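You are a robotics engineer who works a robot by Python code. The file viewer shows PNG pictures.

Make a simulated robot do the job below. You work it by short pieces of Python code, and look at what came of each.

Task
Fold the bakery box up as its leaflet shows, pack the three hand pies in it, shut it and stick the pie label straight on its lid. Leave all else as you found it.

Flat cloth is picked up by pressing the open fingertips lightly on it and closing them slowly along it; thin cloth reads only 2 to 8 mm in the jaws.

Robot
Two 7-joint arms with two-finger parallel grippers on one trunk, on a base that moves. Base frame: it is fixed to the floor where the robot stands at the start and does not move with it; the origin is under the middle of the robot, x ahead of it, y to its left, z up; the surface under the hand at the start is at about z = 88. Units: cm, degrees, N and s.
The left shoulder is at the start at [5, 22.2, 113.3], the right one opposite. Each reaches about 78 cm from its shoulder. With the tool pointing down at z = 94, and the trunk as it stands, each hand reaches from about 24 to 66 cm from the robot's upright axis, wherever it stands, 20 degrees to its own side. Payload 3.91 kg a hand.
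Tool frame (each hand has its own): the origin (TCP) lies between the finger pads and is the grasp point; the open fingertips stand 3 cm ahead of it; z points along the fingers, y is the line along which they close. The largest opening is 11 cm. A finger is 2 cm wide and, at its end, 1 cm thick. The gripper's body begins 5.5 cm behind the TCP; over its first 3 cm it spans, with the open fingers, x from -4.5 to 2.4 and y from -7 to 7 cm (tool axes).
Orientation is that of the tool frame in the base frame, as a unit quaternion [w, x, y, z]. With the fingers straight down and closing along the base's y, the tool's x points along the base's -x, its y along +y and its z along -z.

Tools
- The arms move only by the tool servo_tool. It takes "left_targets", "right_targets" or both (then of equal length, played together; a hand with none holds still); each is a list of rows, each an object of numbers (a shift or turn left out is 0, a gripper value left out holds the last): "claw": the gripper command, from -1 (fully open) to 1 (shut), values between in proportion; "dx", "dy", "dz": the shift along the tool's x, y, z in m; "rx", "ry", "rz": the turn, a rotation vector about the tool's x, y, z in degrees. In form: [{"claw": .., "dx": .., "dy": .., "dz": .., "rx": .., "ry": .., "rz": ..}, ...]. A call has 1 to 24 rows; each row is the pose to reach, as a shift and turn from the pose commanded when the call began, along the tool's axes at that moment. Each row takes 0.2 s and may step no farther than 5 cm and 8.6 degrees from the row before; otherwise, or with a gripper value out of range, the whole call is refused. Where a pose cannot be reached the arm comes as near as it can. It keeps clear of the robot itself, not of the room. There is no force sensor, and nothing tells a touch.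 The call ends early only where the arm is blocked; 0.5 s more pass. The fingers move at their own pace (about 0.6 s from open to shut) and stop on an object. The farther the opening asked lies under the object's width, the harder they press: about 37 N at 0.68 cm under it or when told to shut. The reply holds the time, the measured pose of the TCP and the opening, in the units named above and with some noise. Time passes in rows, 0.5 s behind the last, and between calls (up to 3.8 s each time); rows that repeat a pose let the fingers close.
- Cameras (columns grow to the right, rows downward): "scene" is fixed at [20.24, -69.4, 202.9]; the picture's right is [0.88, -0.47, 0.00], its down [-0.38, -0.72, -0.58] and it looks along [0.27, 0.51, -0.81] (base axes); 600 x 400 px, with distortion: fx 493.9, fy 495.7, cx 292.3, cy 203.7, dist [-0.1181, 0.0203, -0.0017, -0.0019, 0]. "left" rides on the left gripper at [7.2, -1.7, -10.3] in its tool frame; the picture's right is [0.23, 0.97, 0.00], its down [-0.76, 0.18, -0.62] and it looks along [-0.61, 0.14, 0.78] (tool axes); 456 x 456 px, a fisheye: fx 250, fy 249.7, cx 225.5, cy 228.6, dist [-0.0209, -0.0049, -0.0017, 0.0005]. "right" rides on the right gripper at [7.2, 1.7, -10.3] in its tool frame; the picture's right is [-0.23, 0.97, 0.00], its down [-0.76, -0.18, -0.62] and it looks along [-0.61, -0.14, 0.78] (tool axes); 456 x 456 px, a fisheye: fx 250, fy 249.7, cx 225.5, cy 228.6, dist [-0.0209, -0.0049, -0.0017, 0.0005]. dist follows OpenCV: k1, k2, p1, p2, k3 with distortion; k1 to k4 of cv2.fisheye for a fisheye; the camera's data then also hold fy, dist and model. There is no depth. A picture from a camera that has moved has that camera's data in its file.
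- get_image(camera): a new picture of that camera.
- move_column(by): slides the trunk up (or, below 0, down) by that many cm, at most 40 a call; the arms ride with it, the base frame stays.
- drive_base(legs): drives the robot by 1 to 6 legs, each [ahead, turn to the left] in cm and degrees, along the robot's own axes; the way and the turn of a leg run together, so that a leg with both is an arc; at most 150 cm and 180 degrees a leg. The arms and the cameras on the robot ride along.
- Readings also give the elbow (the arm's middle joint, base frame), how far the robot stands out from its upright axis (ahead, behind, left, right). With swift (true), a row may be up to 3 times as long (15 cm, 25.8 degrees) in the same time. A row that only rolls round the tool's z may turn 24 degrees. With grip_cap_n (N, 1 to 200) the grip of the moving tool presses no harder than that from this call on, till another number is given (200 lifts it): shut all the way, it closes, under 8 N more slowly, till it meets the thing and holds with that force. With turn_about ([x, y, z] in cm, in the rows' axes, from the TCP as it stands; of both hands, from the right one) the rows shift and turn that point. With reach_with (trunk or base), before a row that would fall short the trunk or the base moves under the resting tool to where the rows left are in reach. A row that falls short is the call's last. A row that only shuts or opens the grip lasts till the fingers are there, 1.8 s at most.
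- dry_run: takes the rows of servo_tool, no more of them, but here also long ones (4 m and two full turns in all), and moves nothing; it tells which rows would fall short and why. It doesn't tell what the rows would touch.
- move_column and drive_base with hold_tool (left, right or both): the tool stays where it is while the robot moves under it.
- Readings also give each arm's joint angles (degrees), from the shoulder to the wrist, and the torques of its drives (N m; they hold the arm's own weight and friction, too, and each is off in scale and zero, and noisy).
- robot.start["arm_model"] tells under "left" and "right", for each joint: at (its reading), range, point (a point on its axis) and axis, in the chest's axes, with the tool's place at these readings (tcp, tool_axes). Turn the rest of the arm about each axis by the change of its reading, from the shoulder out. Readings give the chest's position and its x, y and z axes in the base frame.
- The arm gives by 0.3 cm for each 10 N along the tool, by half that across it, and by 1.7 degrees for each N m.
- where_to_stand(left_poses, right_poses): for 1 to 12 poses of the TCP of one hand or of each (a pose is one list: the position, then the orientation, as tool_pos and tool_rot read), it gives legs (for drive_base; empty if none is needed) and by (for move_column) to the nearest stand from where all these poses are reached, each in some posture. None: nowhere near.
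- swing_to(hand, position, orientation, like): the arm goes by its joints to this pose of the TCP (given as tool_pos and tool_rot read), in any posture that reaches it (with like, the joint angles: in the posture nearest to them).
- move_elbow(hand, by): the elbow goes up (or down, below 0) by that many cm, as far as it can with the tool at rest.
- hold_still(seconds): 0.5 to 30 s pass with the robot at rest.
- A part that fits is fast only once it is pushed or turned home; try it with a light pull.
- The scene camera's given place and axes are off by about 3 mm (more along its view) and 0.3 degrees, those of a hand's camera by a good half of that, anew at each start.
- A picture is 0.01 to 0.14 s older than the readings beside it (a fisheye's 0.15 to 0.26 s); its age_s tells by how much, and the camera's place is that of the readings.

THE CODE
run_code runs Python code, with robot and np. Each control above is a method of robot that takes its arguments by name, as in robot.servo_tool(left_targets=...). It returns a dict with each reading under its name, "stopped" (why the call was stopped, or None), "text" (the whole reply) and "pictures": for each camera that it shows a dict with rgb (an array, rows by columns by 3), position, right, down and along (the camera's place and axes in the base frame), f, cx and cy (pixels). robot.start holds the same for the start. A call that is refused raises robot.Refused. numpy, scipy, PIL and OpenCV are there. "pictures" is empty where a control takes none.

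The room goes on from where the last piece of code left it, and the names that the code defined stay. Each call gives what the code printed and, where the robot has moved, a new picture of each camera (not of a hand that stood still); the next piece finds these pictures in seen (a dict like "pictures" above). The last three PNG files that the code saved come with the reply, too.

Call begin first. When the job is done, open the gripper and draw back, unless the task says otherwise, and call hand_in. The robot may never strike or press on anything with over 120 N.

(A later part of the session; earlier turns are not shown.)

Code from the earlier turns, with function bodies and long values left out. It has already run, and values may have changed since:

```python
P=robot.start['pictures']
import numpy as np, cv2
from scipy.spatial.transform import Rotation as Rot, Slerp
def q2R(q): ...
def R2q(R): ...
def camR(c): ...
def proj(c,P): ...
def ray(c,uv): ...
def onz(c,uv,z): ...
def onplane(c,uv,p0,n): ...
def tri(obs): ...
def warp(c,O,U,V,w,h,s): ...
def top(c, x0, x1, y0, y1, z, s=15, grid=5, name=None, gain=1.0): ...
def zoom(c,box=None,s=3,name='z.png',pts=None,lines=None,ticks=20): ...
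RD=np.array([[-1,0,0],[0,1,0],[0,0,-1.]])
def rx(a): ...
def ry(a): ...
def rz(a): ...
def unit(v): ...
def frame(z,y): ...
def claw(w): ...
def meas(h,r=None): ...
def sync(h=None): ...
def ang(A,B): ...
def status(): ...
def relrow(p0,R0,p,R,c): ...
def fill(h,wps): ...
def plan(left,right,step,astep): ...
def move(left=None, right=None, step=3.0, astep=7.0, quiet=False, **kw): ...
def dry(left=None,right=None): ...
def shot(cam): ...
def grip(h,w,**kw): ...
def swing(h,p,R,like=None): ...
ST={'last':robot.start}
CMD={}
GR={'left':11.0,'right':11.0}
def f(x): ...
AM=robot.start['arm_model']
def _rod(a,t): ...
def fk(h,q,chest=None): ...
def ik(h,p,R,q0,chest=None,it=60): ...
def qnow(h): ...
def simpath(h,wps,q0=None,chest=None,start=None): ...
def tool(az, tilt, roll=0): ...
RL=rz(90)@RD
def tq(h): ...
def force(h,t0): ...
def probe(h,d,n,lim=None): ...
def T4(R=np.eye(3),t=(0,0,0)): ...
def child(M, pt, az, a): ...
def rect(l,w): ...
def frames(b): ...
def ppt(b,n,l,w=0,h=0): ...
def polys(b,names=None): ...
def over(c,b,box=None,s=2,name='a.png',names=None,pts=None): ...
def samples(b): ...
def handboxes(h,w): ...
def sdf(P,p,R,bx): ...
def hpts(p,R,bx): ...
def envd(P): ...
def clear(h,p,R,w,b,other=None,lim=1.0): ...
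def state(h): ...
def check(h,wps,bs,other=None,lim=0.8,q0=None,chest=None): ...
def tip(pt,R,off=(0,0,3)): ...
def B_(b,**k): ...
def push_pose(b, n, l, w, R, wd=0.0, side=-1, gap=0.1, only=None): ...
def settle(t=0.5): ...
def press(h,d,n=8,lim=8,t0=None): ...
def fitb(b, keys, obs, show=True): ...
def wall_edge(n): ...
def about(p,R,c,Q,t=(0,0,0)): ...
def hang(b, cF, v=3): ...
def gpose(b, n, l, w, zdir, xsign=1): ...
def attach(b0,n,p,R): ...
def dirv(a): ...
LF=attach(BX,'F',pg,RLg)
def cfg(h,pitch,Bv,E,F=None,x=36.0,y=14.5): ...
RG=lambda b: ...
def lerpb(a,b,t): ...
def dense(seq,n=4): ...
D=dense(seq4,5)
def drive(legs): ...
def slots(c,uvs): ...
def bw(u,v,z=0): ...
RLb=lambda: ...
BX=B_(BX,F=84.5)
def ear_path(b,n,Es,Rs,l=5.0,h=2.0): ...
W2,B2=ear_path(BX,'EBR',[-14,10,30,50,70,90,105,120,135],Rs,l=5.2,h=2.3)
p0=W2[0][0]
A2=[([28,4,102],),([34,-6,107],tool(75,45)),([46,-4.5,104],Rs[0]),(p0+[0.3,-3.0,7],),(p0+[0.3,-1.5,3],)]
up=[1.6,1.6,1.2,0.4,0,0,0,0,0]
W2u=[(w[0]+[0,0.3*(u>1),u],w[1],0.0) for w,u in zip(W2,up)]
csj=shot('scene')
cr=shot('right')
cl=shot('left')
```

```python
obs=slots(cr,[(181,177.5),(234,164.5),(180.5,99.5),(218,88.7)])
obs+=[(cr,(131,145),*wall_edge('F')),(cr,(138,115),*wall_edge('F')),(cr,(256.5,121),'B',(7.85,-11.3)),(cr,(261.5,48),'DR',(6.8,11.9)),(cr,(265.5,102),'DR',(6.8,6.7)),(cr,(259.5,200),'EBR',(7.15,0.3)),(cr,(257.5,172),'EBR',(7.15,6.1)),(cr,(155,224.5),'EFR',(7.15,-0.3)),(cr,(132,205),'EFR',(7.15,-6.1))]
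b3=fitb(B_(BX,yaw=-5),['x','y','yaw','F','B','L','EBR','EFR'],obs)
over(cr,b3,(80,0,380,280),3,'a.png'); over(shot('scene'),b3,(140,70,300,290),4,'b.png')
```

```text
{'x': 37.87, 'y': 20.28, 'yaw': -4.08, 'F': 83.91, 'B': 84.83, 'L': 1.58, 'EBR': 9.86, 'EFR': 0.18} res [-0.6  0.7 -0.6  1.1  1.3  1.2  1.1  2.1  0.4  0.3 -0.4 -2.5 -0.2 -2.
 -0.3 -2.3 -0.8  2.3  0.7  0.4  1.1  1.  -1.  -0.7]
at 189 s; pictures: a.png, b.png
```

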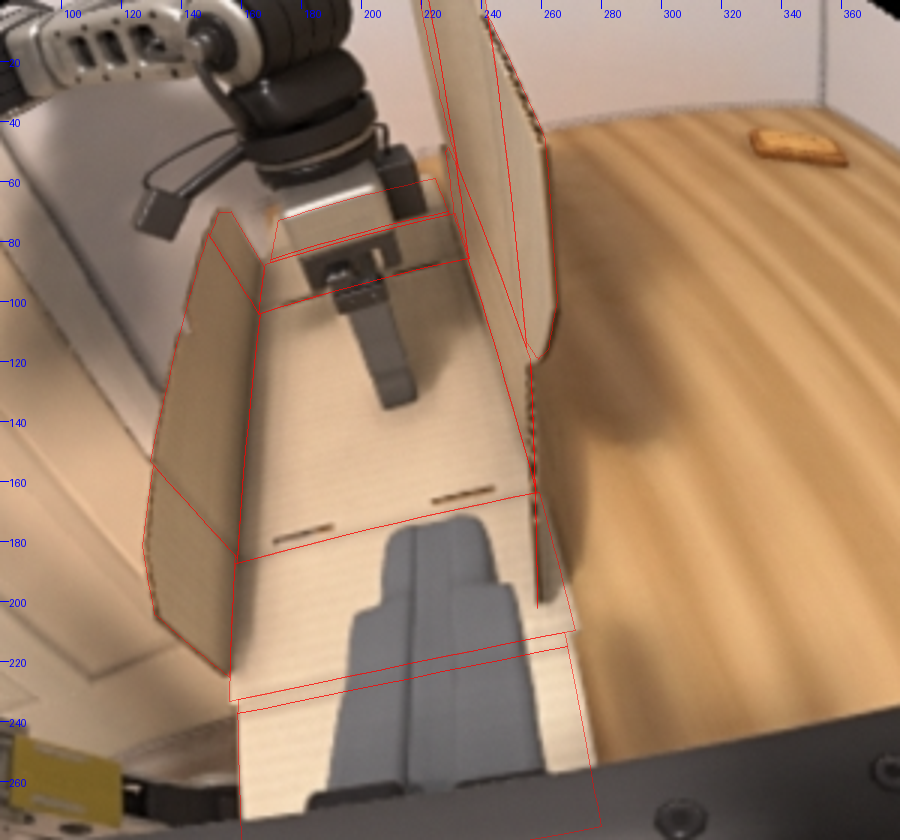

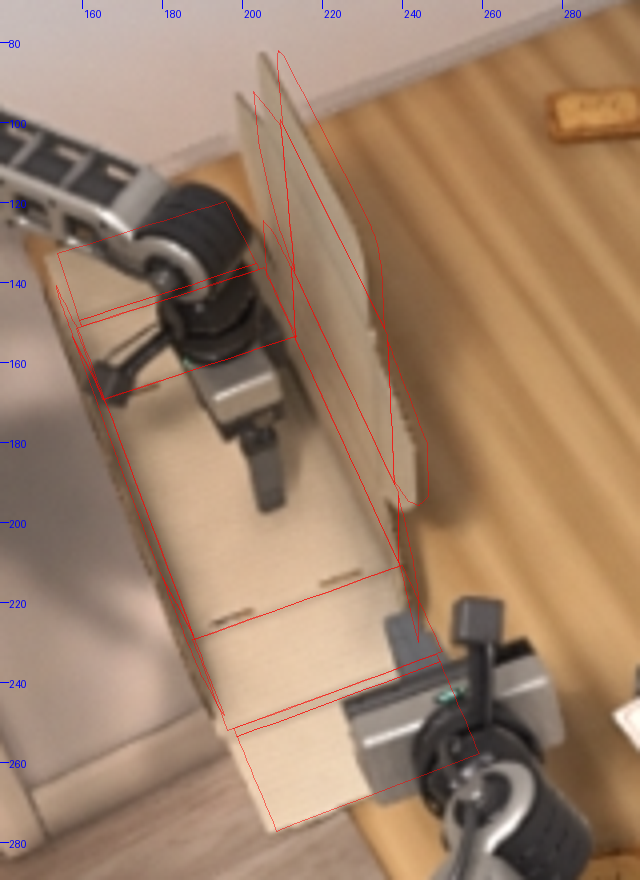

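```python
extra5=r'''
def gmove(left=None,right=None,step=0.7,astep=3,chunk=3,tol=0.6,watch=None,verbose=False,**kw):
    rows=plan(left,right,step,astep); n=len(next(iter(rows.values()))); watch=watch or list(rows)
    e0={h:meas(h)[0]-CMD[h][0] for h in watch}; worst=0
    for i in range(0,n,chunk):
        move(**{h:rows[h][i:i+chunk] for h in rows},step=9,astep=9,quiet=True,**kw)
        for h in watch:
            e=meas(h)[0]-CMD[h][0]-e0[h]; worst=max(worst,np.linalg.norm(e))
            if verbose: print(i,h,CMD[h][0].round(1),e.round(2),tq(h).round(1))
            if np.linalg.norm(e)>tol:
                print('GUARD',h,'row',i+chunk,'of',n,'cmd',CMD[h][0].round(2),'lag',e.round(2)); return False
    print('done, worst lag %.2f'%worst); return True
np.set_printoptions(suppress=True,linewidth=160)
'''
open('extra5.py','w').write(extra5); exec(extra5)
BX=B_(b3,B=86.5,L=0,EFR=0)
RH=rz(BX['yaw'])@RD
hp=bw(4.7,1.5); hp[2]=91.0
print(clear('left',hp+[0,0,.3],RH,10,B_(BX,B=81),lim=1.5))
move(left=[(CMD['left'][0]+[0,0,1.8],),(hp+[0,0,1.4],RH),(hp+[0,0,0.7],)],step=0.8,quiet=True)
press('left',[0,0,-0.3],6,lim=16)
cr=shot('right'); over(cr,B_(BX,B=81),(80,0,380,280),3,'a.png')
```

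```text
{'f+:floor': 0.1, 'f+:table': 0.2, 'f-:floor': 0.1, 'f-:table': 0.2, 'bump:L': 0.0, 'wrist:L': 1.2}
press left [42.66 21.44 90.2 ] [42.69 21.32 91.22] [-5.6  1.7 18.6]
at 194 s; pictures: scene, left, a.png
```

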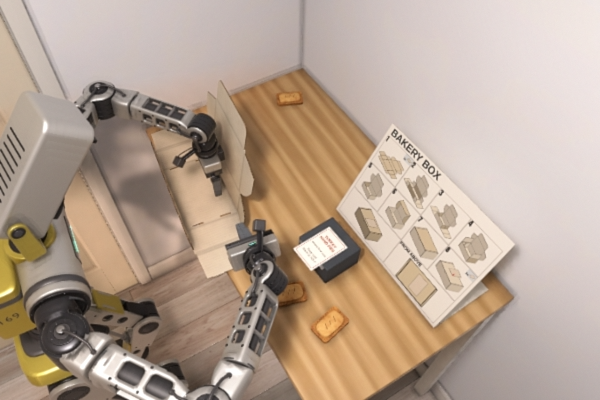

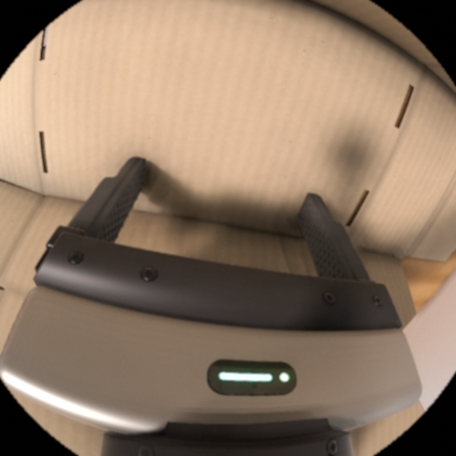

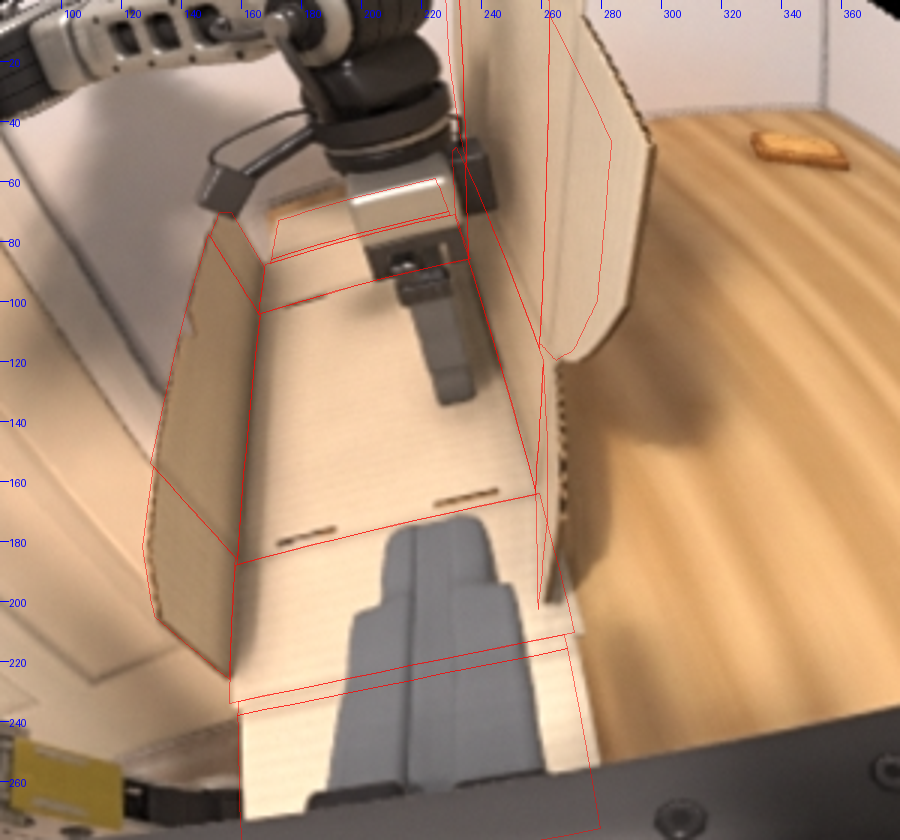

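```python
BX=B_(BX,x=BX['x']+0.25,B=78.5)
Rs=[tool(a-4,t) for a,t in [(90,46),(90,46),(88,46),(85,45),(80,43),(76,41),(73,40),(70,39),(68,39)]]
W2,B2=ear_path(BX,'EBR',[-10,10,30,50,70,90,105,120,135],Rs,l=5.2,h=2.9)
p0=W2[0][0]
A2=[([46,-6,105],Rs[0]),(p0+[0.3,-3.0,7],),(p0+[0.3,-1.5,3],)]
q=check('right',A2+W2,[BX]*4+B2[1:],lim=1.0)
move(right=A2,step=2,quiet=True)
gmove(right=W2[:4])
cr=shot('right'); over(cr,B2[3],(0,0,456,280),2,'a.png')
```

```text
0 [ 46.  -6. 105.]  [100  37 -99  84 -47  56 -52] el [ 23 -39 119] {}
1 [ 47.2  -1.9 100.1]  [  95   30 -100   79  -49   50  -53] el [ 26 -35 116] {}
2 [47.2 -0.4 96.1]  [  91   27 -101   77  -50   46  -55] el [ 26 -34 114] {}
3 [46.9  1.1 93.1]  [  88   25 -102   76  -51   43  -55] el [ 27 -33 113] {'f-:EBR': 1.0, 'bump:disp': 0.7, 'cam:DR': 0.3}
4 [45.4  0.7 93.1]  [  89   27 -104   81  -52   41  -53] el [ 26 -34 113] {'f-:EBR': -0.2, 'cam:DR': 0.7}
5 [43.6  1.  93.1]  [  91   29 -107   88  -55   35  -46] el [ 26 -35 114] {'f-:EBR': 0.3, 'cam:DR': 0.9}
6 [41.8  2.  93.1]  [  96   28 -113   94  -60   29  -35] el [ 26 -35 116] {'f+:EBR': 1.0, 'f-:EBR': 0.3}
7 [40.4  3.6 93.2]  [ 104   23 -122   99  -67   20  -17] el [ 26 -32 120] {'f+:EBR': 0.7, 'f-:EBR': 0.3}
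8 [39.7  5.6 93.2]  [ 111   14 -130  100  -71   13   -1] el [ 27 -28 124] {'f+:EBR': 0.5, 'f-:EBR': 0.2}
9 [39.7  7.3 93.2]  [ 116    7 -135   99  -72    9    9] el [ 26 -25 126] {'f+:EBR': 0.2, 'f-:EBR': 0.1}
10 [39.9  8.6 93.3]  [ 119    1 -138   97  -71    7   16] el [ 26 -22 127] {'f+:EBR': 0.1, 'f-:EBR': 0.3}
11 [40.4  9.8 93.3]  [ 120   -3 -140   95  -69    5   20] el [ 25 -20 128] {'f+:EBR': 0.0, 'f-:EBR': 0.4}
done, worst lag 0.20
at 201 s; pictures: scene, right, a.png
```

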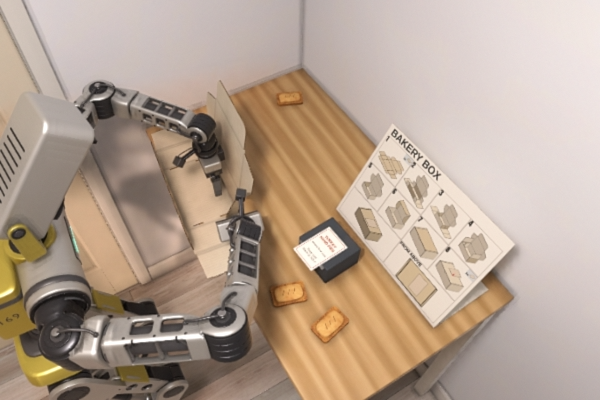

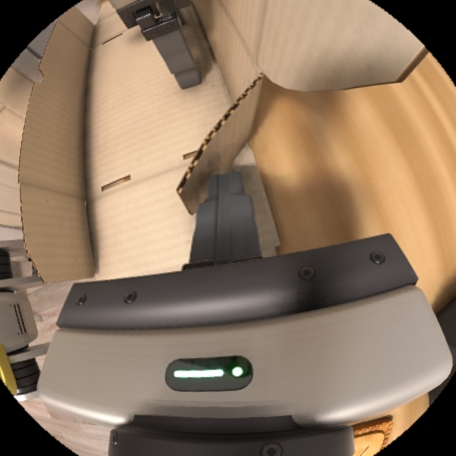

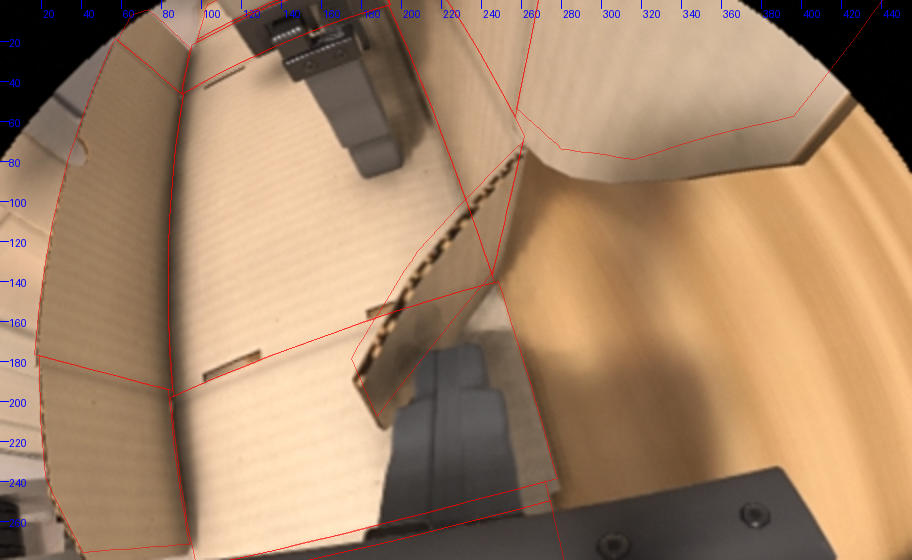

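```python
gmove(right=W2[4:])
c1=shot('right'); over(c1,B2[-1],(60,0,400,260),2,'a.png')
gmove(right=W2[4:-1][::-1],step=1.2,chunk=6)
cr=shot('right'); over(cr,B_(BX,EBR=90),(60,0,400,260),2,'b.png')
```

```text
done, worst lag 0.17
done, worst lag 0.15
at 210 s; pictures: scene, right, a.png, b.png
```

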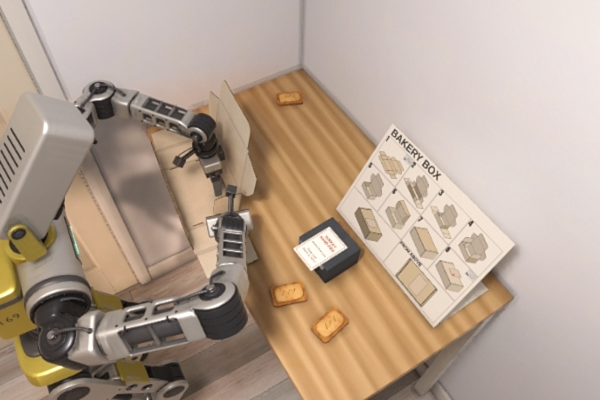

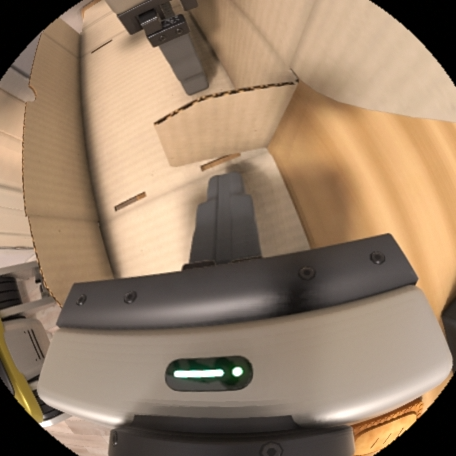

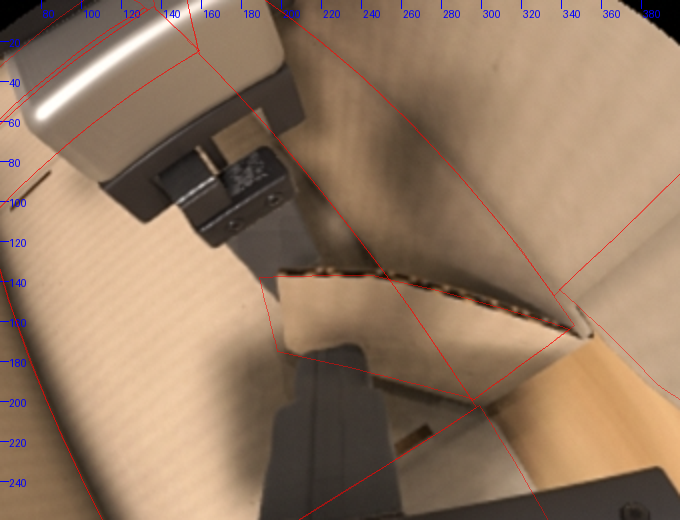

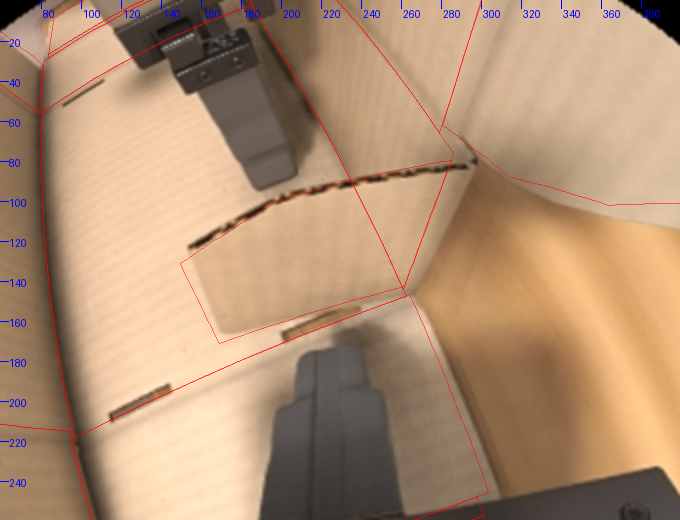

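```python
BX=B_(BX,EBR=95)
move(right=[(CMD['right'][0]+[-1,-4,4],),([36,-10,105],tool(80,60))],step=2,quiet=True)
pf=ppt(B_(BX,F=84),'F',7.85,-4)
move(left=[(CMD['left'][0]+[0,0,1.8],),(CMD['left'][0]+[-3.5,0,2.5],),(CMD['left'][0]+[-4.5,0,12],),([35,21,103],rz(45)@RD,4.0),([pf[0]+0.3,pf[1],102.5],rz(BX['yaw'])@RL,4.0)],step=2)
cr=shot('right'); cl=shot('left'); BX=B_(BX,B=85)
over(cr,BX,(0,0,456,280),2,'a.png'); over(cl,BX,(0,0,456,280),2,'b.png')
```

```text
STOPPED stopped in row 22 (left hand): the arm was blocked; the commanded pose is now the measured one
time_s: 219.1
left_tool_pos: [30.34, 22.46, 102.09]
left_tool_rot: [0.001, -0.662, 0.75, 0.012]
left_gripper_width: 4.0
left_joint angles: [101.4, 58.6, -89.6, 121.0, -79.4, 96.9, -34.3]
left_joint torques: [9.01, -1.41, 5.05, -1.15, 0.1, 0.16, 0.06]
left_elbow: [15.77, 46.7, 117.82]
right_tool_pos: [36.23, -10.14, 105.03]
right_tool_rot: [-0.32, 0.664, 0.557, 0.384]
right_gripper_width: 0.01
right_joint angles: [100.6, 63.0, -102.4, 115.9, -44.3, 36.3, -51.3]
right_joint torques: [8.98, -0.21, 6.33, -0.34, 0.42, -0.53, -0.03]
right_elbow: [14.32, -48.03, 116.84]
left joints allow a turn about the tool's z of: [140.0, -210.0]
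trunk travel left (down, up): [-38.6, 9.6]
robot x, y, heading: [-
left p [ 30.34  22.46 102.09] err [ 0.03 -2.41 -0.41] ang 3.3 w 4.0 q [101.4, 58.6, -89.6, 121.0, -79.4, 96.9, -34.3] elb [15.77, 46.7, 117.82]
right p [ 36.23 -10.14 105.03] err [ 0.23 -0.14  0.03] ang 0.2 w 0.01 q [100.6, 63.0, -102.4, 115.9, -44.3, 36.3, -51.3] elb [14.32, -48.03, 116.84]
t 219.1 chest [-5.99, 0.07, 114.44] stopped stopped in row 22 (left hand): the arm was blocked; the commanded pose is now the measured one
Traceback (most recent call last):
  File "code52", line 5, in <module>
    move(left=[(CMD['left'][0]+[0,0,1.8],),(CMD['left'][0]+[-3.5,0,2.5],),(CMD['left'][0]+[-4.5,0,12],),([35,21,103],rz(45)@RD,4.0),([pf[0]+0.3,pf[1],102.5],rz(BX['yaw'])@RL,4.0)],step=2)
    ~~~~^^^^^^^^^^^^^^^^^^^^^^^^^^^^^^^^^^^^^^^^^^^^^^^^^^^^^^^^^^^^^^^^^^^^^^^^^^^^^^^^^^^^^^^^^^^^^^^^^^^^^^^^^^^^^^^^^^^^^^^^^^^^^^^^^^^^^^^^^^^^^^^^^^^^^^^^^^^^^^^^^^^^^^^^^^^^^^^^^^^
RuntimeError: stopped
at 219 s; pictures: scene, right, left
```

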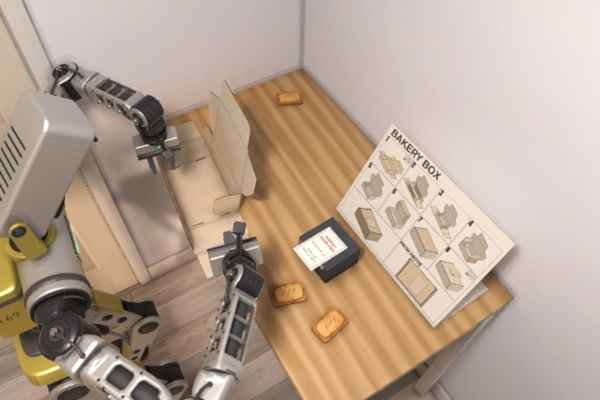

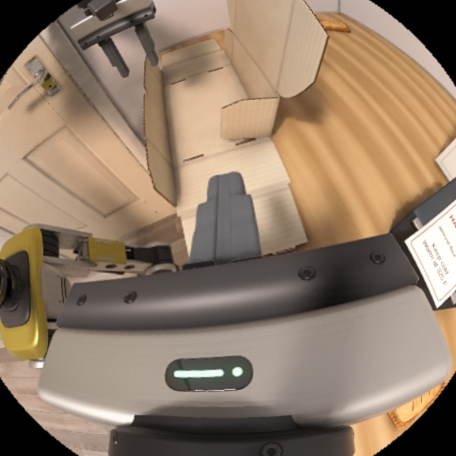

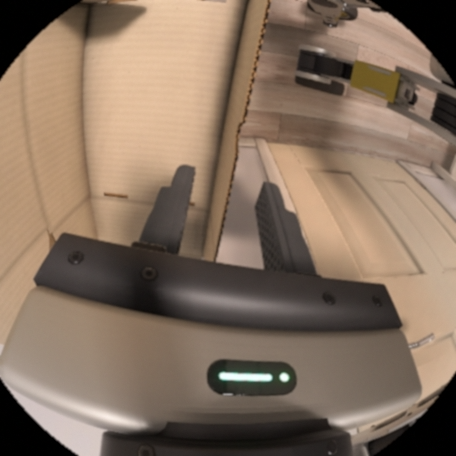

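```python
guard=r'''
if '_move0' not in globals(): _move0=move
EMAX=44.0
def move(left=None,right=None,step=3.0,astep=7.0,quiet=False,**kw):
    if left is not None:
        q=qnow('left'); y0=ST['last']['left_elbow'][1]; ym=-99; wm=-99
        for p,R,g in plan(left,None,3,7)['left']:
            q,e,el=ik('left',p,R,q); ym=max(ym,el[1]); wm=max(wm,(p-19*R[:,2])[1])
        if (ym>EMAX and ym>y0+0.2) or wm>46.5: raise RuntimeError('elbow would reach y=%.1f, wrist %.1f'%(ym,wm))
    r=_move0(left,right,step,astep,quiet,**kw)
    if r['left_elbow'][1]>EMAX: print('!! left elbow',r['left_elbow'])
    return r
def elbow(h,by):
    r=robot.move_elbow(hand=h,by=by); ST['last']=r; print(h,'elbow',r[h+'_elbow'],r[h+'_joint angles'],r['stopped'])
'''
open('guard.py','w').write(guard); exec(guard)
GR['left']=4.0
move(left=[([31,17,103.5],rz(BX['yaw'])@RL,4.0)],step=1.5)
elbow('left',7); status()
```

```text
left p [ 31.04  16.87 103.34] err [ 0.04 -0.13 -0.16] ang 0.2 w 4.0 q [102.2, 48.6, -87.8, 118.4, -77.5, 96.2, -23.6] elb [19.66, 43.02, 118.69]
right p [ 36.08 -10.21 105.05] err [ 0.08 -0.21  0.05] ang 0.2 w 0.01 q [100.5, 62.9, -102.3, 115.8, -44.4, 36.3, -51.3] elb [14.07, -47.75, 116.81]
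t 220.4 chest [-5.96, 0.05, 114.42] stopped None
left elbow [17.73, 42.34, 125.34] [122.6, 46.2, -111.9, 118.4, -69.4, 82.2, -27.8] None
left p [ 31.05  16.85 103.32] err [ 0.05 -0.15 -0.18] ang 0.2 w 4.0 q [122.6, 46.2, -111.9, 118.4, -69.4, 82.2, -27.8] elb [17.73, 42.34, 125.34]
right p [ 36.09 -10.21 105.08] err [ 0.09 -0.21  0.08] ang 0.2 w 0.01 q [100.5, 62.9, -102.3, 115.8, -44.4, 36.3, -51.3] elb [14.43, -47.88, 116.9]
t 221.5 chest [-5.95, 0.03, 114.46] stopped None
at 222 s; pictures: scene, left
```

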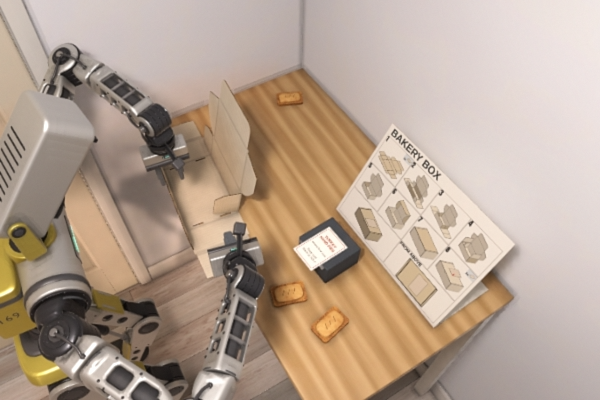

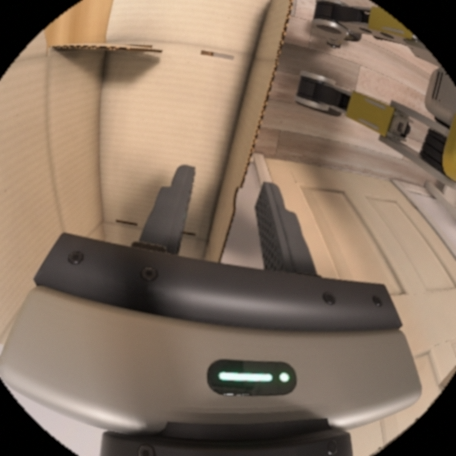

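```python
cr=shot('right'); cl=shot('left'); BX=B_(BX,B=85,F=84)
over(cr,BX,(60,0,380,280),2.5,'a.png'); over(cl,BX,(0,0,330,280),2.5,'b.png')
c0=P['right']; print('pie0 corners',onz(c0,[[197,168],[241,170],[238,224],[199,222]],89).round(1))
```

```text
pie0 corners [[ 40.5 -22.6  89. ]
 [ 42.  -17.4  89. ]
 [ 50.1 -19.5  89. ]
 [ 48.5 -24.7  89. ]]
at 222 s; pictures: a.png, b.png
```

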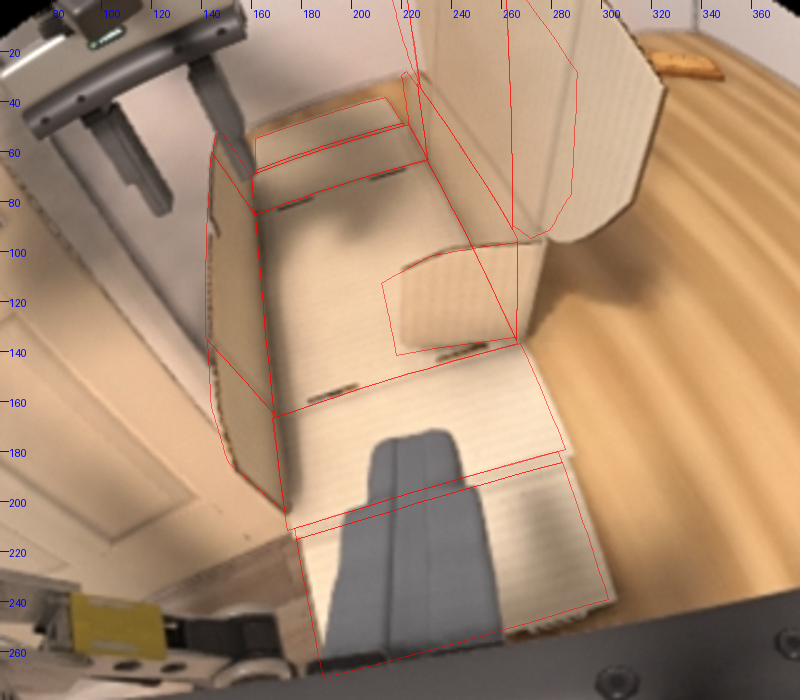

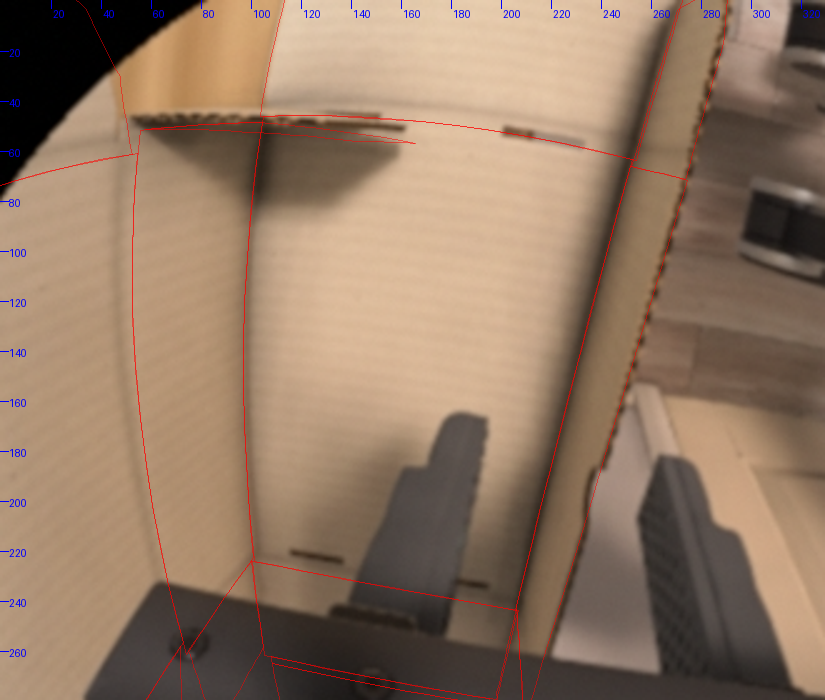

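```python
BX=B_(BX,B=77,EBR=92,y=BX['y']-0.2,x=BX['x']+0.1)
pg,Rg=gpose(BX,'F',2.3,3.0,(-1,0),1)
if (Rg[:,0]@RL[:,0])<0: pg,Rg=gpose(BX,'F',2.3,3.0,(-1,0),-1)
print(pg,ang(Rg,RL))
move(left=[(pg-8*Rg[:,2],Rg,3.5),(pg,)],step=1.5,quiet=True)
grip('left',0,grip_cap_n=25)
LF=attach(BX,'F',pg,Rg)
BN=B_(BX,x=39.0,y=12.3,yaw=2.0)
D=dense([BX,B_(BX,dz=0.1),B_(BN,dz=0.1),BN],1)
gmove(left=[LF(b) for b in D],step=0.8,chunk=6); status()
BX=BN
cr=shot('right'); over(cr,BX,(40,0,380,280),2.5,'a.png')
```

```text
[29.87281061 17.66972467 93.47096605] 7.255287801827025
Traceback (most recent call last):
  File "code55", line 6, in <module>
    move(left=[(pg-8*Rg[:,2],Rg,3.5),(pg,)],step=1.5,quiet=True)
    ~~~~^^^^^^^^^^^^^^^^^^^^^^^^^^^^^^^^^^^^^^^^^^^^^^^^^^^^^^^^
RuntimeError: elbow would reach y=44.3, wrist 17.9
at 222 s; pictures: none, as the robot has not moved
```

```python
elbow('left',4)
move(left=[(pg-8*Rg[:,2],Rg,3.5),(pg,)],step=1.5)
grip('left',0,grip_cap_n=25)
LF=attach(BX,'F',pg,Rg)
BN=B_(BX,x=39.0,y=12.3,yaw=2.0)
D=dense([BX,B_(BX,dz=0.1),B_(BN,dz=0.1),BN],1)
gmove(left=[LF(b) for b in D],step=0.8,chunk=6); status()
BX=BN
cr=shot('right'); over(cr,BX,(40,0,380,280),2.5,'a.png')
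```

```text
left elbow [16.62, 40.73, 129.44] [133.8, 41.9, -125.4, 118.4, -63.3, 73.7, -31.6] None
left p [30.05 17.69 93.32] err [ 0.18  0.02 -0.15] ang 0.3 w 3.5 q [118.3, 46.5, -126.7, 127.8, -89.9, 64.4, -18.0] elb [18.45, 42.7, 123.45]
right p [ 36.18  -9.94 105.1 ] err [0.18 0.06 0.1 ] ang 0.2 w 0.01 q [100.7, 62.9, -102.3, 115.8, -44.3, 36.4, -51.1] elb [14.24, -47.82, 116.65]
t 224.4 chest [-6.08, -0.11, 114.34] stopped None
left width 0.26
done, worst lag 0.35
left p [30.95  9.09 93.47] err [-0.01  0.07 -0.  ] ang 0.3 w 0.26 q [113.8, 28.2, -120.2, 119.9, -86.5, 63.8, -1.6] elb [24.5, 34.72, 124.53]
right p [ 36.18  -9.94 105.08] err [0.18 0.06 0.08] ang 0.2 w 0.01 q [100.4, 62.9, -102.3, 115.8, -44.4, 36.2, -51.4] elb [14.23, -47.98, 117.17]
t 229.4 chest [-6.0, 0.07, 114.61] stopped None
at 229 s; pictures: scene, left, a.png
```

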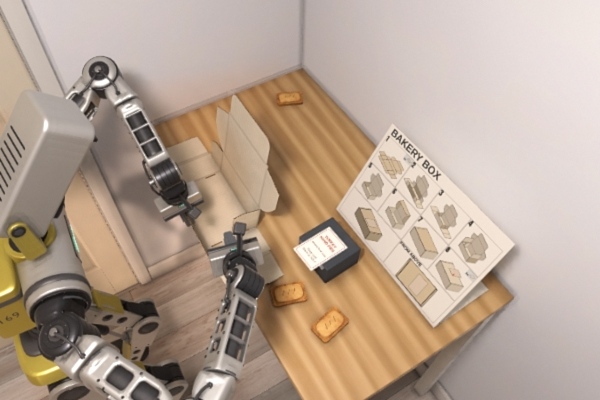

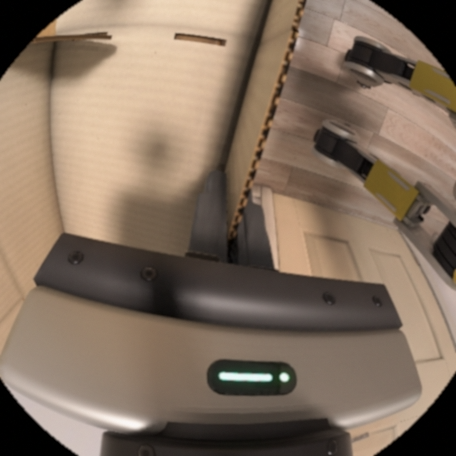

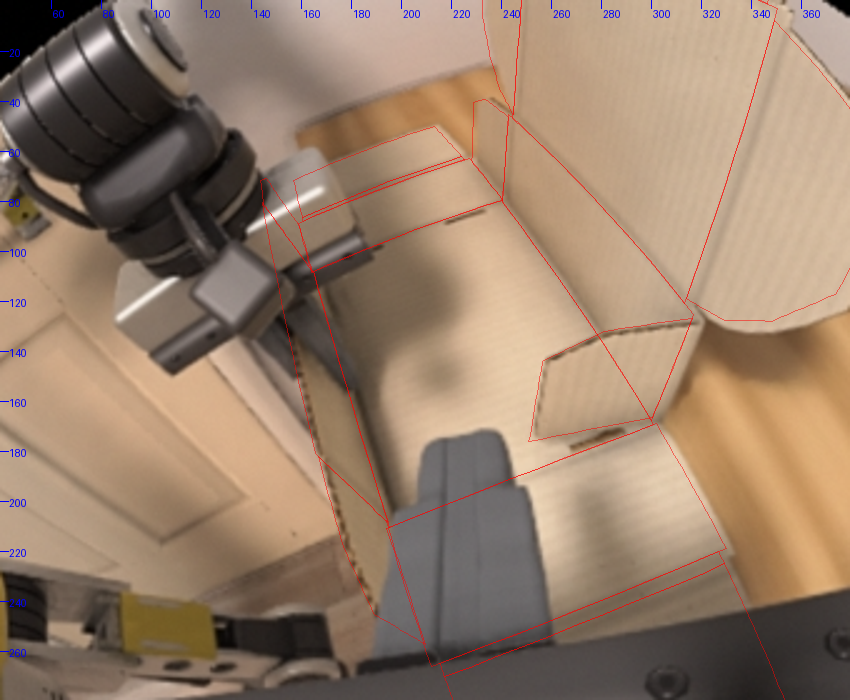

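```python
BX=B_(BX,B=76)
for tl in (45,55):
    W1,B1=ear_path(BX,'EFR',[-14,10,30,50,70,90,105,120,132],tool(88,tl),l=5.2,h=2.6)
    p0=W1[0][0]
    A1=[([29,-12,103],tool(88,tl)),(p0+[-0.5,-2,4],)]
    q=check('right',A1+W1,[BX]*3+B1[1:],lim=1.0)
```

```text
0 [ 29. -12. 103.]  [ 110   67 -109  127  -56   48  -42] el [ 12 -49 119] {}
1 [28.7 -8.4 96.8]  [ 103   59 -115  127  -67   35  -37] el [ 16 -47 118] {}
2 [29.2 -6.4 92.8]  [  99   53 -118  124  -73   28  -34] el [ 18 -45 117] {'f+:EFR': 0.7}
3 [31.2 -6.9 92.8]  [  97   52 -116  120  -67   31  -40] el [ 19 -45 116] {'f+:EFR': -0.0}
4 [33.  -6.7 92.8]  [  96   51 -114  116  -64   32  -43] el [ 19 -44 116] {'f+:EFR': 0.3}
5 [34.7 -5.8 92.8]  [  95   48 -112  111  -62   33  -45] el [ 20 -43 116] {'f+:EFR': 0.3, 'f-:EFR': 0.8}
6 [36.  -4.2 92.8]  [  94   44 -111  108  -61   33  -45] el [ 22 -41 115] {'f+:EFR': 0.2, 'f-:EFR': 0.5}
7 [36.7 -2.3 92.8]  [  94   40 -111  105  -62   32  -43] el [ 23 -40 116] {'f+:EFR': 0.2, 'f-:EFR': 0.2}
8 [36.7 -1.1 92.8]  [  94   37 -111  105  -62   31  -41] el [ 24 -39 116] {'f+:EFR': 0.5, 'f-:EFR': 0.2}
9 [36.5  0.2 92.8]  [  95   35 -112  105  -63   30  -38] el [ 24 -38 116] {'f+:EFR': 0.7, 'f-:EFR': 0.3, 'cam:other_cam': 1.8}
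10 [36.1  1.1 92.8]  [  96   34 -113  105  -64   29  -36] el [ 25 -37 116] {'f+:EFR': 0.9, 'f-:EFR': 0.2, 'cam:other_cam': 1.3}
0 [ 29. -12. 103.]  [ 102   71 -105  126  -48   43  -54] el [ 10 -50 116] {}
1 [28.8 -8.7 96.5]  [  94   64 -110  126  -55   31  -54] el [ 14 -48 115] {}
2 [29.3 -6.7 92.5]  [  89   58 -113  122  -58   24  -56] el [ 16 -46 114] {'f+:EFR': 0.7}
3 [31.2 -7.2 92.5]  [  87   57 -110  118  -54   28  -60] el [ 17 -46 113] {'f+:EFR': 0.2}
4 [33.  -7.  92.5]  [  86   55 -108  114  -52   29  -62] el [ 18 -45 113] {'f+:EFR': 0.2}
5 [34.8 -6.1 92.5]  [  85   52 -106  110  -50   30  -62] el [ 19 -44 112] {'f+:EFR': 0.3, 'f-:EFR': 0.8}
6 [36.1 -4.4 92.5]  [  85   48 -106  107  -50   30  -61] el [ 20 -43 112] {'f+:EFR': 0.3, 'f-:EFR': 0.5}
7 [36.6 -2.5 92.5]  [  86   44 -106  105  -50   29  -59] el [ 22 -41 112] {'f+:EFR': 0.3, 'f-:EFR': 0.2}
8 [36.7 -1.3 92.5]  [  86   42 -107  104  -51   27  -58] el [ 22 -41 113] {'f+:EFR': 0.5, 'f-:EFR': 0.2}
9 [36.4 -0.1 92.5]  [  87   40 -108  104  -52   25  -55] el [ 23 -40 113] {'f+:EFR': 0.7, 'f-:EFR': 0.3, 'cam:other_cam': 2.0}
10 [36.   0.9 92.5]  [  88   38 -109  105  -53   24  -53] el [ 24 -39 113] {'f+:EFR': 0.9, 'f-:EFR': 0.1, 'cam:other_cam': 1.4}
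at 229 s; pictures: none, as the robot has not moved
```

```python
Rt=tool(88,54)
W1,B1=ear_path(BX,'EFR',[-14,10,30,50,70,90,105,120,131],Rt,l=5.2,h=2.6)
p0=W1[0][0]
move(right=[([29,-12,103],Rt),(p0+[-0.5,-2,4],),W1[0]],step=2,quiet=True)
ok=gmove(right=W1[1:])
c1=shot('left'); over(c1,B1[-1],(0,0,340,240),2,'a.png')
gmove(right=W1[4:-1][::-1],step=1.2,chunk=6)
cl=shot('left'); over(cl,B_(BX,EFR=88),(0,0,340,240),2,'b.png')
```

```text
done, worst lag 0.18
done, worst lag 0.12
at 241 s; pictures: scene, right, a.png, b.png
```

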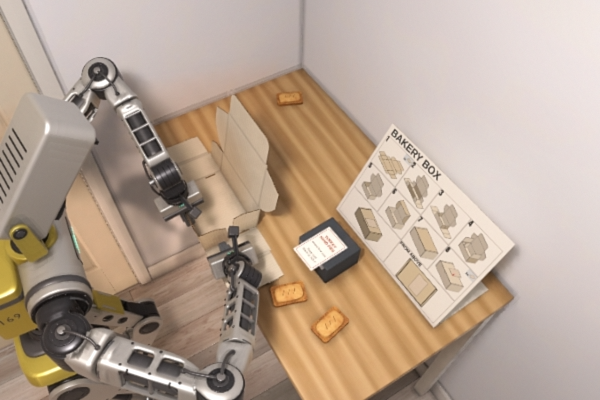

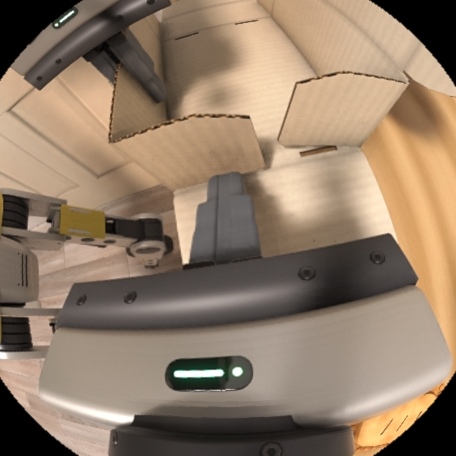

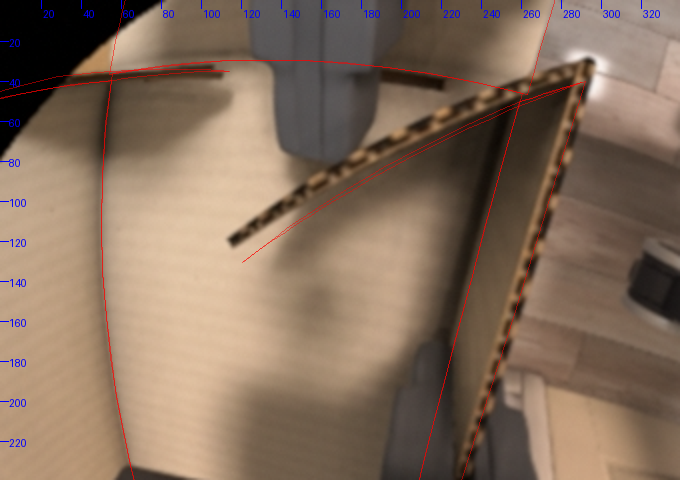

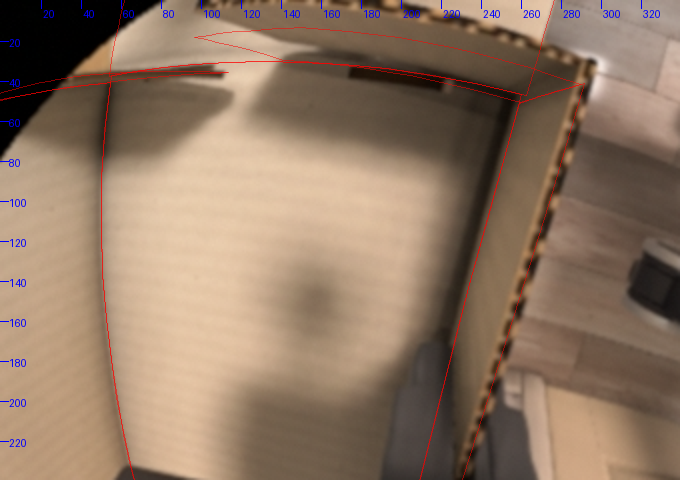

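```python
BX=B_(BX,EFR=84,y=12.05)
def swivel(h,q,dz,chest=None):
    p,R,pts,axs=fk(h,q,chest); z0=pts[3][2]; q=np.array(q,float); rg=np.array(AM[h]['range'])
    for i in range(80):
        pp,RR,pts,axs=fk(h,q,chest)
        if (pts[3][2]-z0-dz)*np.sign(dz)>-0.2: break
        J=np.vstack([np.cross(axs,pp-pts).T,20*axs.T]); n=np.linalg.svd(J)[2][-1]
        s=np.sign((fk(h,q+n,chest)[2][3][2]-pts[3][2])*dz); qn=q+s*n*1.5
        if (qn<rg[:,0]).any() or (qn>rg[:,1]).any(): break
        q=ik(h,p,R,qn,chest)[0]
    return q
pr,Rr_=gpose(BX,'F',2.3,4.5,(-1,0),1)
if Rr_[1,0]<0: pr,Rr_=gpose(BX,'F',2.3,4.5,(-1,0),-1)
oth=(pr,Rr_,0.3)
Rt=tool(-80,38)
W1,B1=ear_path(BX,'EFL',[-14,10,30,50,70,90,105,120,135],Rt,l=5.2,h=2.6)
p0=W1[0][0]
A1=[(CMD['left'][0]+[-0.5,0,10],None,0),([33,20,106],tool(-80,15)),([30,30,104],Rt),(p0+[-0.5,1.5,4],)]
q=check('left',A1+W1,[BX]*5+B1[1:],lim=1.0,other=oth)
Rs=[tool(2-a,t) for a,t in [(90,46),(90,46),(88,46),(85,45),(80,43),(76,41),(73,40),(70,39),(68,39)]]
W2,B2=ear_path(B_(BX,B=82,EFL=88),'EBL',[-16,10,30,50,70,90,105,120,133],Rs,l=5.2,h=2.9)
q=check('left',[([38,34,104],Rs[0],0),([49,35,104],)]+W2,[BX]*3+B2[1:],lim=1.0,other=oth,q0=q)
```

```text
0 [ 30.5   9.  103.5]  [ 125   32 -111  119  -70   75   -8] el [ 21  36 129] {'f+:other_f+u': 1.5, 'f+:other_f-u': 1.5, 'f+:other_body': -1.7, 'f+:other_wrist': -3.0, 'f-:other_f+u': 1.5, 'f-:other_f-u': 1.7, 'f-:other_body': -1.7, 'f-:other_wrist': -3.0, 'body:other_wrist': -3.6, 'bump:other_wrist': -0.1, 'wrist:other_wrist': -1.0, 'cam:other_wrist': -0.2}
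1 [ 33.  20. 106.]  [ 125   59 -112  115  -63   78  -28] el [ 13  47 123] {'f+:other_cam': 0.8, 'f-:other_cam': 1.0, 'cam:other_wrist': 1.7}
2 [ 30.  30. 104.]  [ 122   89 -112  114  -55   76  -56] el [  1  52 115] {}
3 [27.4 31.2 97. ]  [ 116   97 -118  118  -60   70  -64] el [ -2  52 112] {}
4 [27.9 29.7 93. ]  [ 112   93 -124  118  -62   61  -66] el [  0  52 113] {'f-:EFL': 0.7}
5 [29.8 30.4 93. ]  [ 112   90 -124  114  -59   60  -68] el [  1  52 114] {'f-:EFL': 0.1}
6 [31.5 30.3 93. ]  [ 112   86 -125  110  -57   59  -69] el [  3  52 114] {'f+:EFL': 1.0, 'f-:EFL': 0.3}
7 [33.3 29.5 93. ]  [ 111   81 -125  107  -55   57  -70] el [  5  51 115] {'f+:EFL': 0.7, 'f-:EFL': 0.3}
8 [34.8 28.  93. ]  [ 110   77 -125  106  -53   55  -69] el [  7  51 116] {'f+:EFL': 0.4, 'f-:EFL': 0.3}
9 [35.5 26.3 93. ]  [ 109   74 -125  106  -53   52  -66] el [  9  50 116] {'f+:EFL': 0.2, 'f-:EFL': 0.4}
10 [35.7 25.1 93. ]  [ 109   72 -125  107  -54   51  -65] el [ 10  50 116] {'f+:EFL': 0.2, 'f-:EFL': 0.6}
11 [35.6 23.8 93. ]  [ 109   71 -125  109  -54   49  -62] el [ 10  50 117] {'f+:EFL': 0.2, 'f-:EFL': 0.8}
12 [35.1 22.5 93. ]  [ 110   70 -125  111  -56   47  -59] el [ 10  50 117] {'f+:EFL': 0.2, 'f-:EFL': 0.9}
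0 [ 38.  34. 104.]  [ 115   73 -117   84  -37   81  -83] el [  9  50 118] {'wrist:wall': -0.0}
1 [ 49.  35. 104.]  [ 103   47 -115   41  -27   92  -96] el [ 20  43 118] {'wrist:wall': -0.6}
2 [48.9 30.7 93.1]  [  92   47 -115   50  -26   77 -100] el [ 21  43 114] {'f+:EBL': -0.0, 'cam:DL': 0.0}
3 [46.8 31.3 93.1]  [  94   52 -116   59  -27   74  -99] el [ 19  45 115] {'f+:EBL': -0.2, 'cam:DL': 0.7}
4 [44.9 31.1 93.1]  [  97   58 -117   68  -29   69  -96] el [ 17  46 115] {'f+:EBL': 0.2, 'cam:DL': 0.7}
5 [43.1 30.2 93.1]  [ 100   62 -119   78  -32   63  -90] el [ 14  48 116] {'f+:EBL': 0.2, 'f-:EBL': 0.9}
6 [41.7 28.6 93.2]  [ 104   66 -122   88  -38   55  -80] el [ 13  49 116] {'f+:EBL': 0.3, 'f-:EBL': 0.7}
7 [40.9 26.6 93.2]  [ 108   67 -125   96  -44   48  -70] el [ 12  49 117] {'f+:EBL': 0.2, 'f-:EBL': 0.4}
8 [40.8 25.  93.2]  [ 110   66 -127  100  -48   44  -62] el [ 12  49 117] {'f+:EBL': 0.1, 'f-:EBL': 0.2}
9 [41.  23.7 93.3]  [ 112   64 -129  102  -51   40  -54] el [ 13  48 118] {'f+:EBL': 0.3, 'f-:EBL': 0.3}
10 [41.4 22.6 93.3]  [ 112   62 -130  103  -53   37  -50] el [ 14  48 119] {'f+:EBL': 0.5, 'f-:EBL': 0.2}
at 241 s; pictures: none, as the robot has not moved
```

```python
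def chest_at(x,y,hd,z=114.4): return (np.array([x,y,z]),rz(hd))
def solve(h,p,R,chest,q0):
    q=np.array(q0,float); pp,RR=fk(h,q,chest)[:2]; rv=Rot.from_matrix(RR.T@R).as_rotvec()
    for t in np.linspace(0,1,10)[1:]: q,e,el=ik(h,pp+(p-pp)*t,RR@Rot.from_rotvec(rv*t).as_matrix(),q,chest)
    return q,e,el
for ch in [chest_at(-6,0,0),chest_at(-6,0,0,108),chest_at(-3,-9,8),chest_at(-3,-12,10)]:
    print(ch[0])
    for w in [W1[0],W1[-1],W2[0],W2[4],W2[-1]]:
        q,e,el=solve('left',w[0],w[1],ch,qnow('left'))
        qu=swivel('left',q,30,ch)
        print(' ',w[0].round(0),'e %.1f'%e,el.round(0),'up',fk('left',qu,ch)[2][3].round(0),qu.round(0))
```

```text
[ -6.    0.  114.4]
  [28. 30. 93.] e 0.0 [ -0.  52. 113.] up [  0.  52. 115.] [ 28.  93. -43. 118. -58.  56. -69.]
  [35. 22. 93.] e 0.0 [ 10.  50. 116.] up [ 12.  48. 121.] [ 125.   63. -147.  111.  -43.   39.  -69.]
  [49. 31. 93.] e 0.0 [ 20.  43. 113.] up [ 22.  40. 118.] [ 103.   40. -147.   50.    1.   74. -112.]
  [42. 29. 93.] e 0.0 [ 12.  49. 115.] up [ 14.  47. 121.] [ 119.   59. -147.   88.  -20.   49.  -92.]
  [41. 23. 93.] e 0.0 [ 13.  48. 116.] up [ 15.  46. 122.] [ 122.   56. -146.  103.  -37.   31.  -61.]
[ -6   0 108]
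  [28. 30. 93.] e 0.0 [ -1.  52. 107.] up [ -1.  52. 111.] [ 35.  96. -38. 120. -54.  64. -63.]
  [35. 22. 93.] e 0.0 [  9.  50. 111.] up [ 10.  49. 117.] [ 136.   64. -147.  112.  -42.   48.  -63.]
  [49. 31. 93.] e 0.0 [ 20.  44. 109.] up [ 21.  41. 115.] [ 112.   41. -146.   53.   -2.   77. -106.]
  [42. 29. 93.] e 0.0 [ 11.  49. 110.] up [ 12.  47. 117.] [ 129.   60. -147.   90.  -24.   55.  -84.]
  [41. 23. 93.] e 0.0 [ 12.  49. 111.] up [ 13.  46. 118.] [ 132.   57. -146.  104.  -38.   39.  -55.]
[ -3.   -9.  114.4]
  [28. 30. 93.] e 0.0 [ -2.  44. 114.] up [ -2.  44. 115.] [ 132.   87. -147.  104.  -52.   67.  -84.]
  [35. 22. 93.] e 0.0 [  7.  42. 116.] up [  8.  41. 121.] [ 123.   62. -146.  101.  -35.   50.  -85.]
  [49. 31. 93.] e 0.1 [ 24.  29. 110.] up [ 24.  29. 111.] [  85.   26. -146.    9.    8.  100. -118.]
  [42. 29. 93.] e 0.0 [ 11.  41. 115.] up [ 14.  39. 121.] [ 114.   52. -147.   74.  -13.   62. -105.]
  [41. 23. 93.] e 0.0 [ 10.  41. 116.] up [ 12.  39. 122.] [ 121.   54. -147.   93.  -26.   41.  -80.]
[ -3.  -12.  114.4]
  [28. 30. 93.] e 0.0 [ -2.  41. 115.] up [ -2.  40. 117.] [ 129.   81. -146.   97.  -46.   68.  -92.]
  [35. 22. 93.] e 0.0 [  6.  40. 116.] up [  8.  38. 121.] [ 122.   60. -147.   95.  -31.   54.  -91.]
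  [49. 31. 93.] e 2.2 [ 21.  29. 111.] up [ 23.  27. 112.] [  81.   24.  -17.    2. -119.  105. -117.]
  [42. 29. 93.] e 0.0 [ 11.  38. 114.] up [ 14.  36. 120.] [ 110.   49. -146.   65.  -10.   68. -109.]
  [41. 23. 93.] e 0.0 [  9.  38. 115.] up [ 11.  36. 122.] [ 118.   52. -146.   87.  -22.   45.  -85.]
at 241 s; pictures: none, as the robot has not moved
```

```python
print('door handle',onplane(shot('scene'),[[27,125],[5,155]],[0,47,0],[0,1,0]).round(0))
move(right=[(CMD['right'][0]+[-1,-4,4],),([30,-14,106],tool(70,35))],step=2,quiet=True)
move(left=[(None,None,1.5),(None,None,3.0),(None,None,4.0),(CMD['left'][0]+[-0.8,0,9],),([29,6,106],RL)],step=1.5)
drive([[0,25],[-16,0]])
```

```text
door handle [[  0.  47. 110.]
 [ -9.  47. 102.]]
left p [ 28.95   5.85 106.  ] err [-0.05 -0.15  0.  ] ang 0.2 w 3.96 q [124.3, 26.3, -105.2, 112.6, -61.1, 79.9, -10.5] elb [22.19, 33.81, 129.32]
right p [ 29.92 -14.18 106.26] err [-0.08 -0.18  0.26] ang 0.3 w 0.01 q [126.6, 65.9, -112.8, 130.2, -66.2, 54.9, -10.5] elb [10.7, -48.55, 121.69]
t 247.3 chest [-6.06, -0.02, 113.92] stopped None
None [-19.99, -6.65, 25.0]
left p [  8.7   13.35 105.98] err [0. 0. 0.] ang 0.0 w 3.96 q [124.2, 26.3, -105.2, 112.6, -61.1, 79.8, -10.5] elb [-9.28, 35.73, 128.91]
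right p [ 18.24  -4.3  106.47] err [0. 0. 0.] ang 0.0 w 0.01 q [126.5, 66.0, -112.7, 130.1, -66.2, 55.0, -10.6] elb [15.43, -43.85, 121.25]
t 250.8 chest [-20.35, -6.73, 113.92] stopped None
at 251 s; pictures: scene, right, left
```

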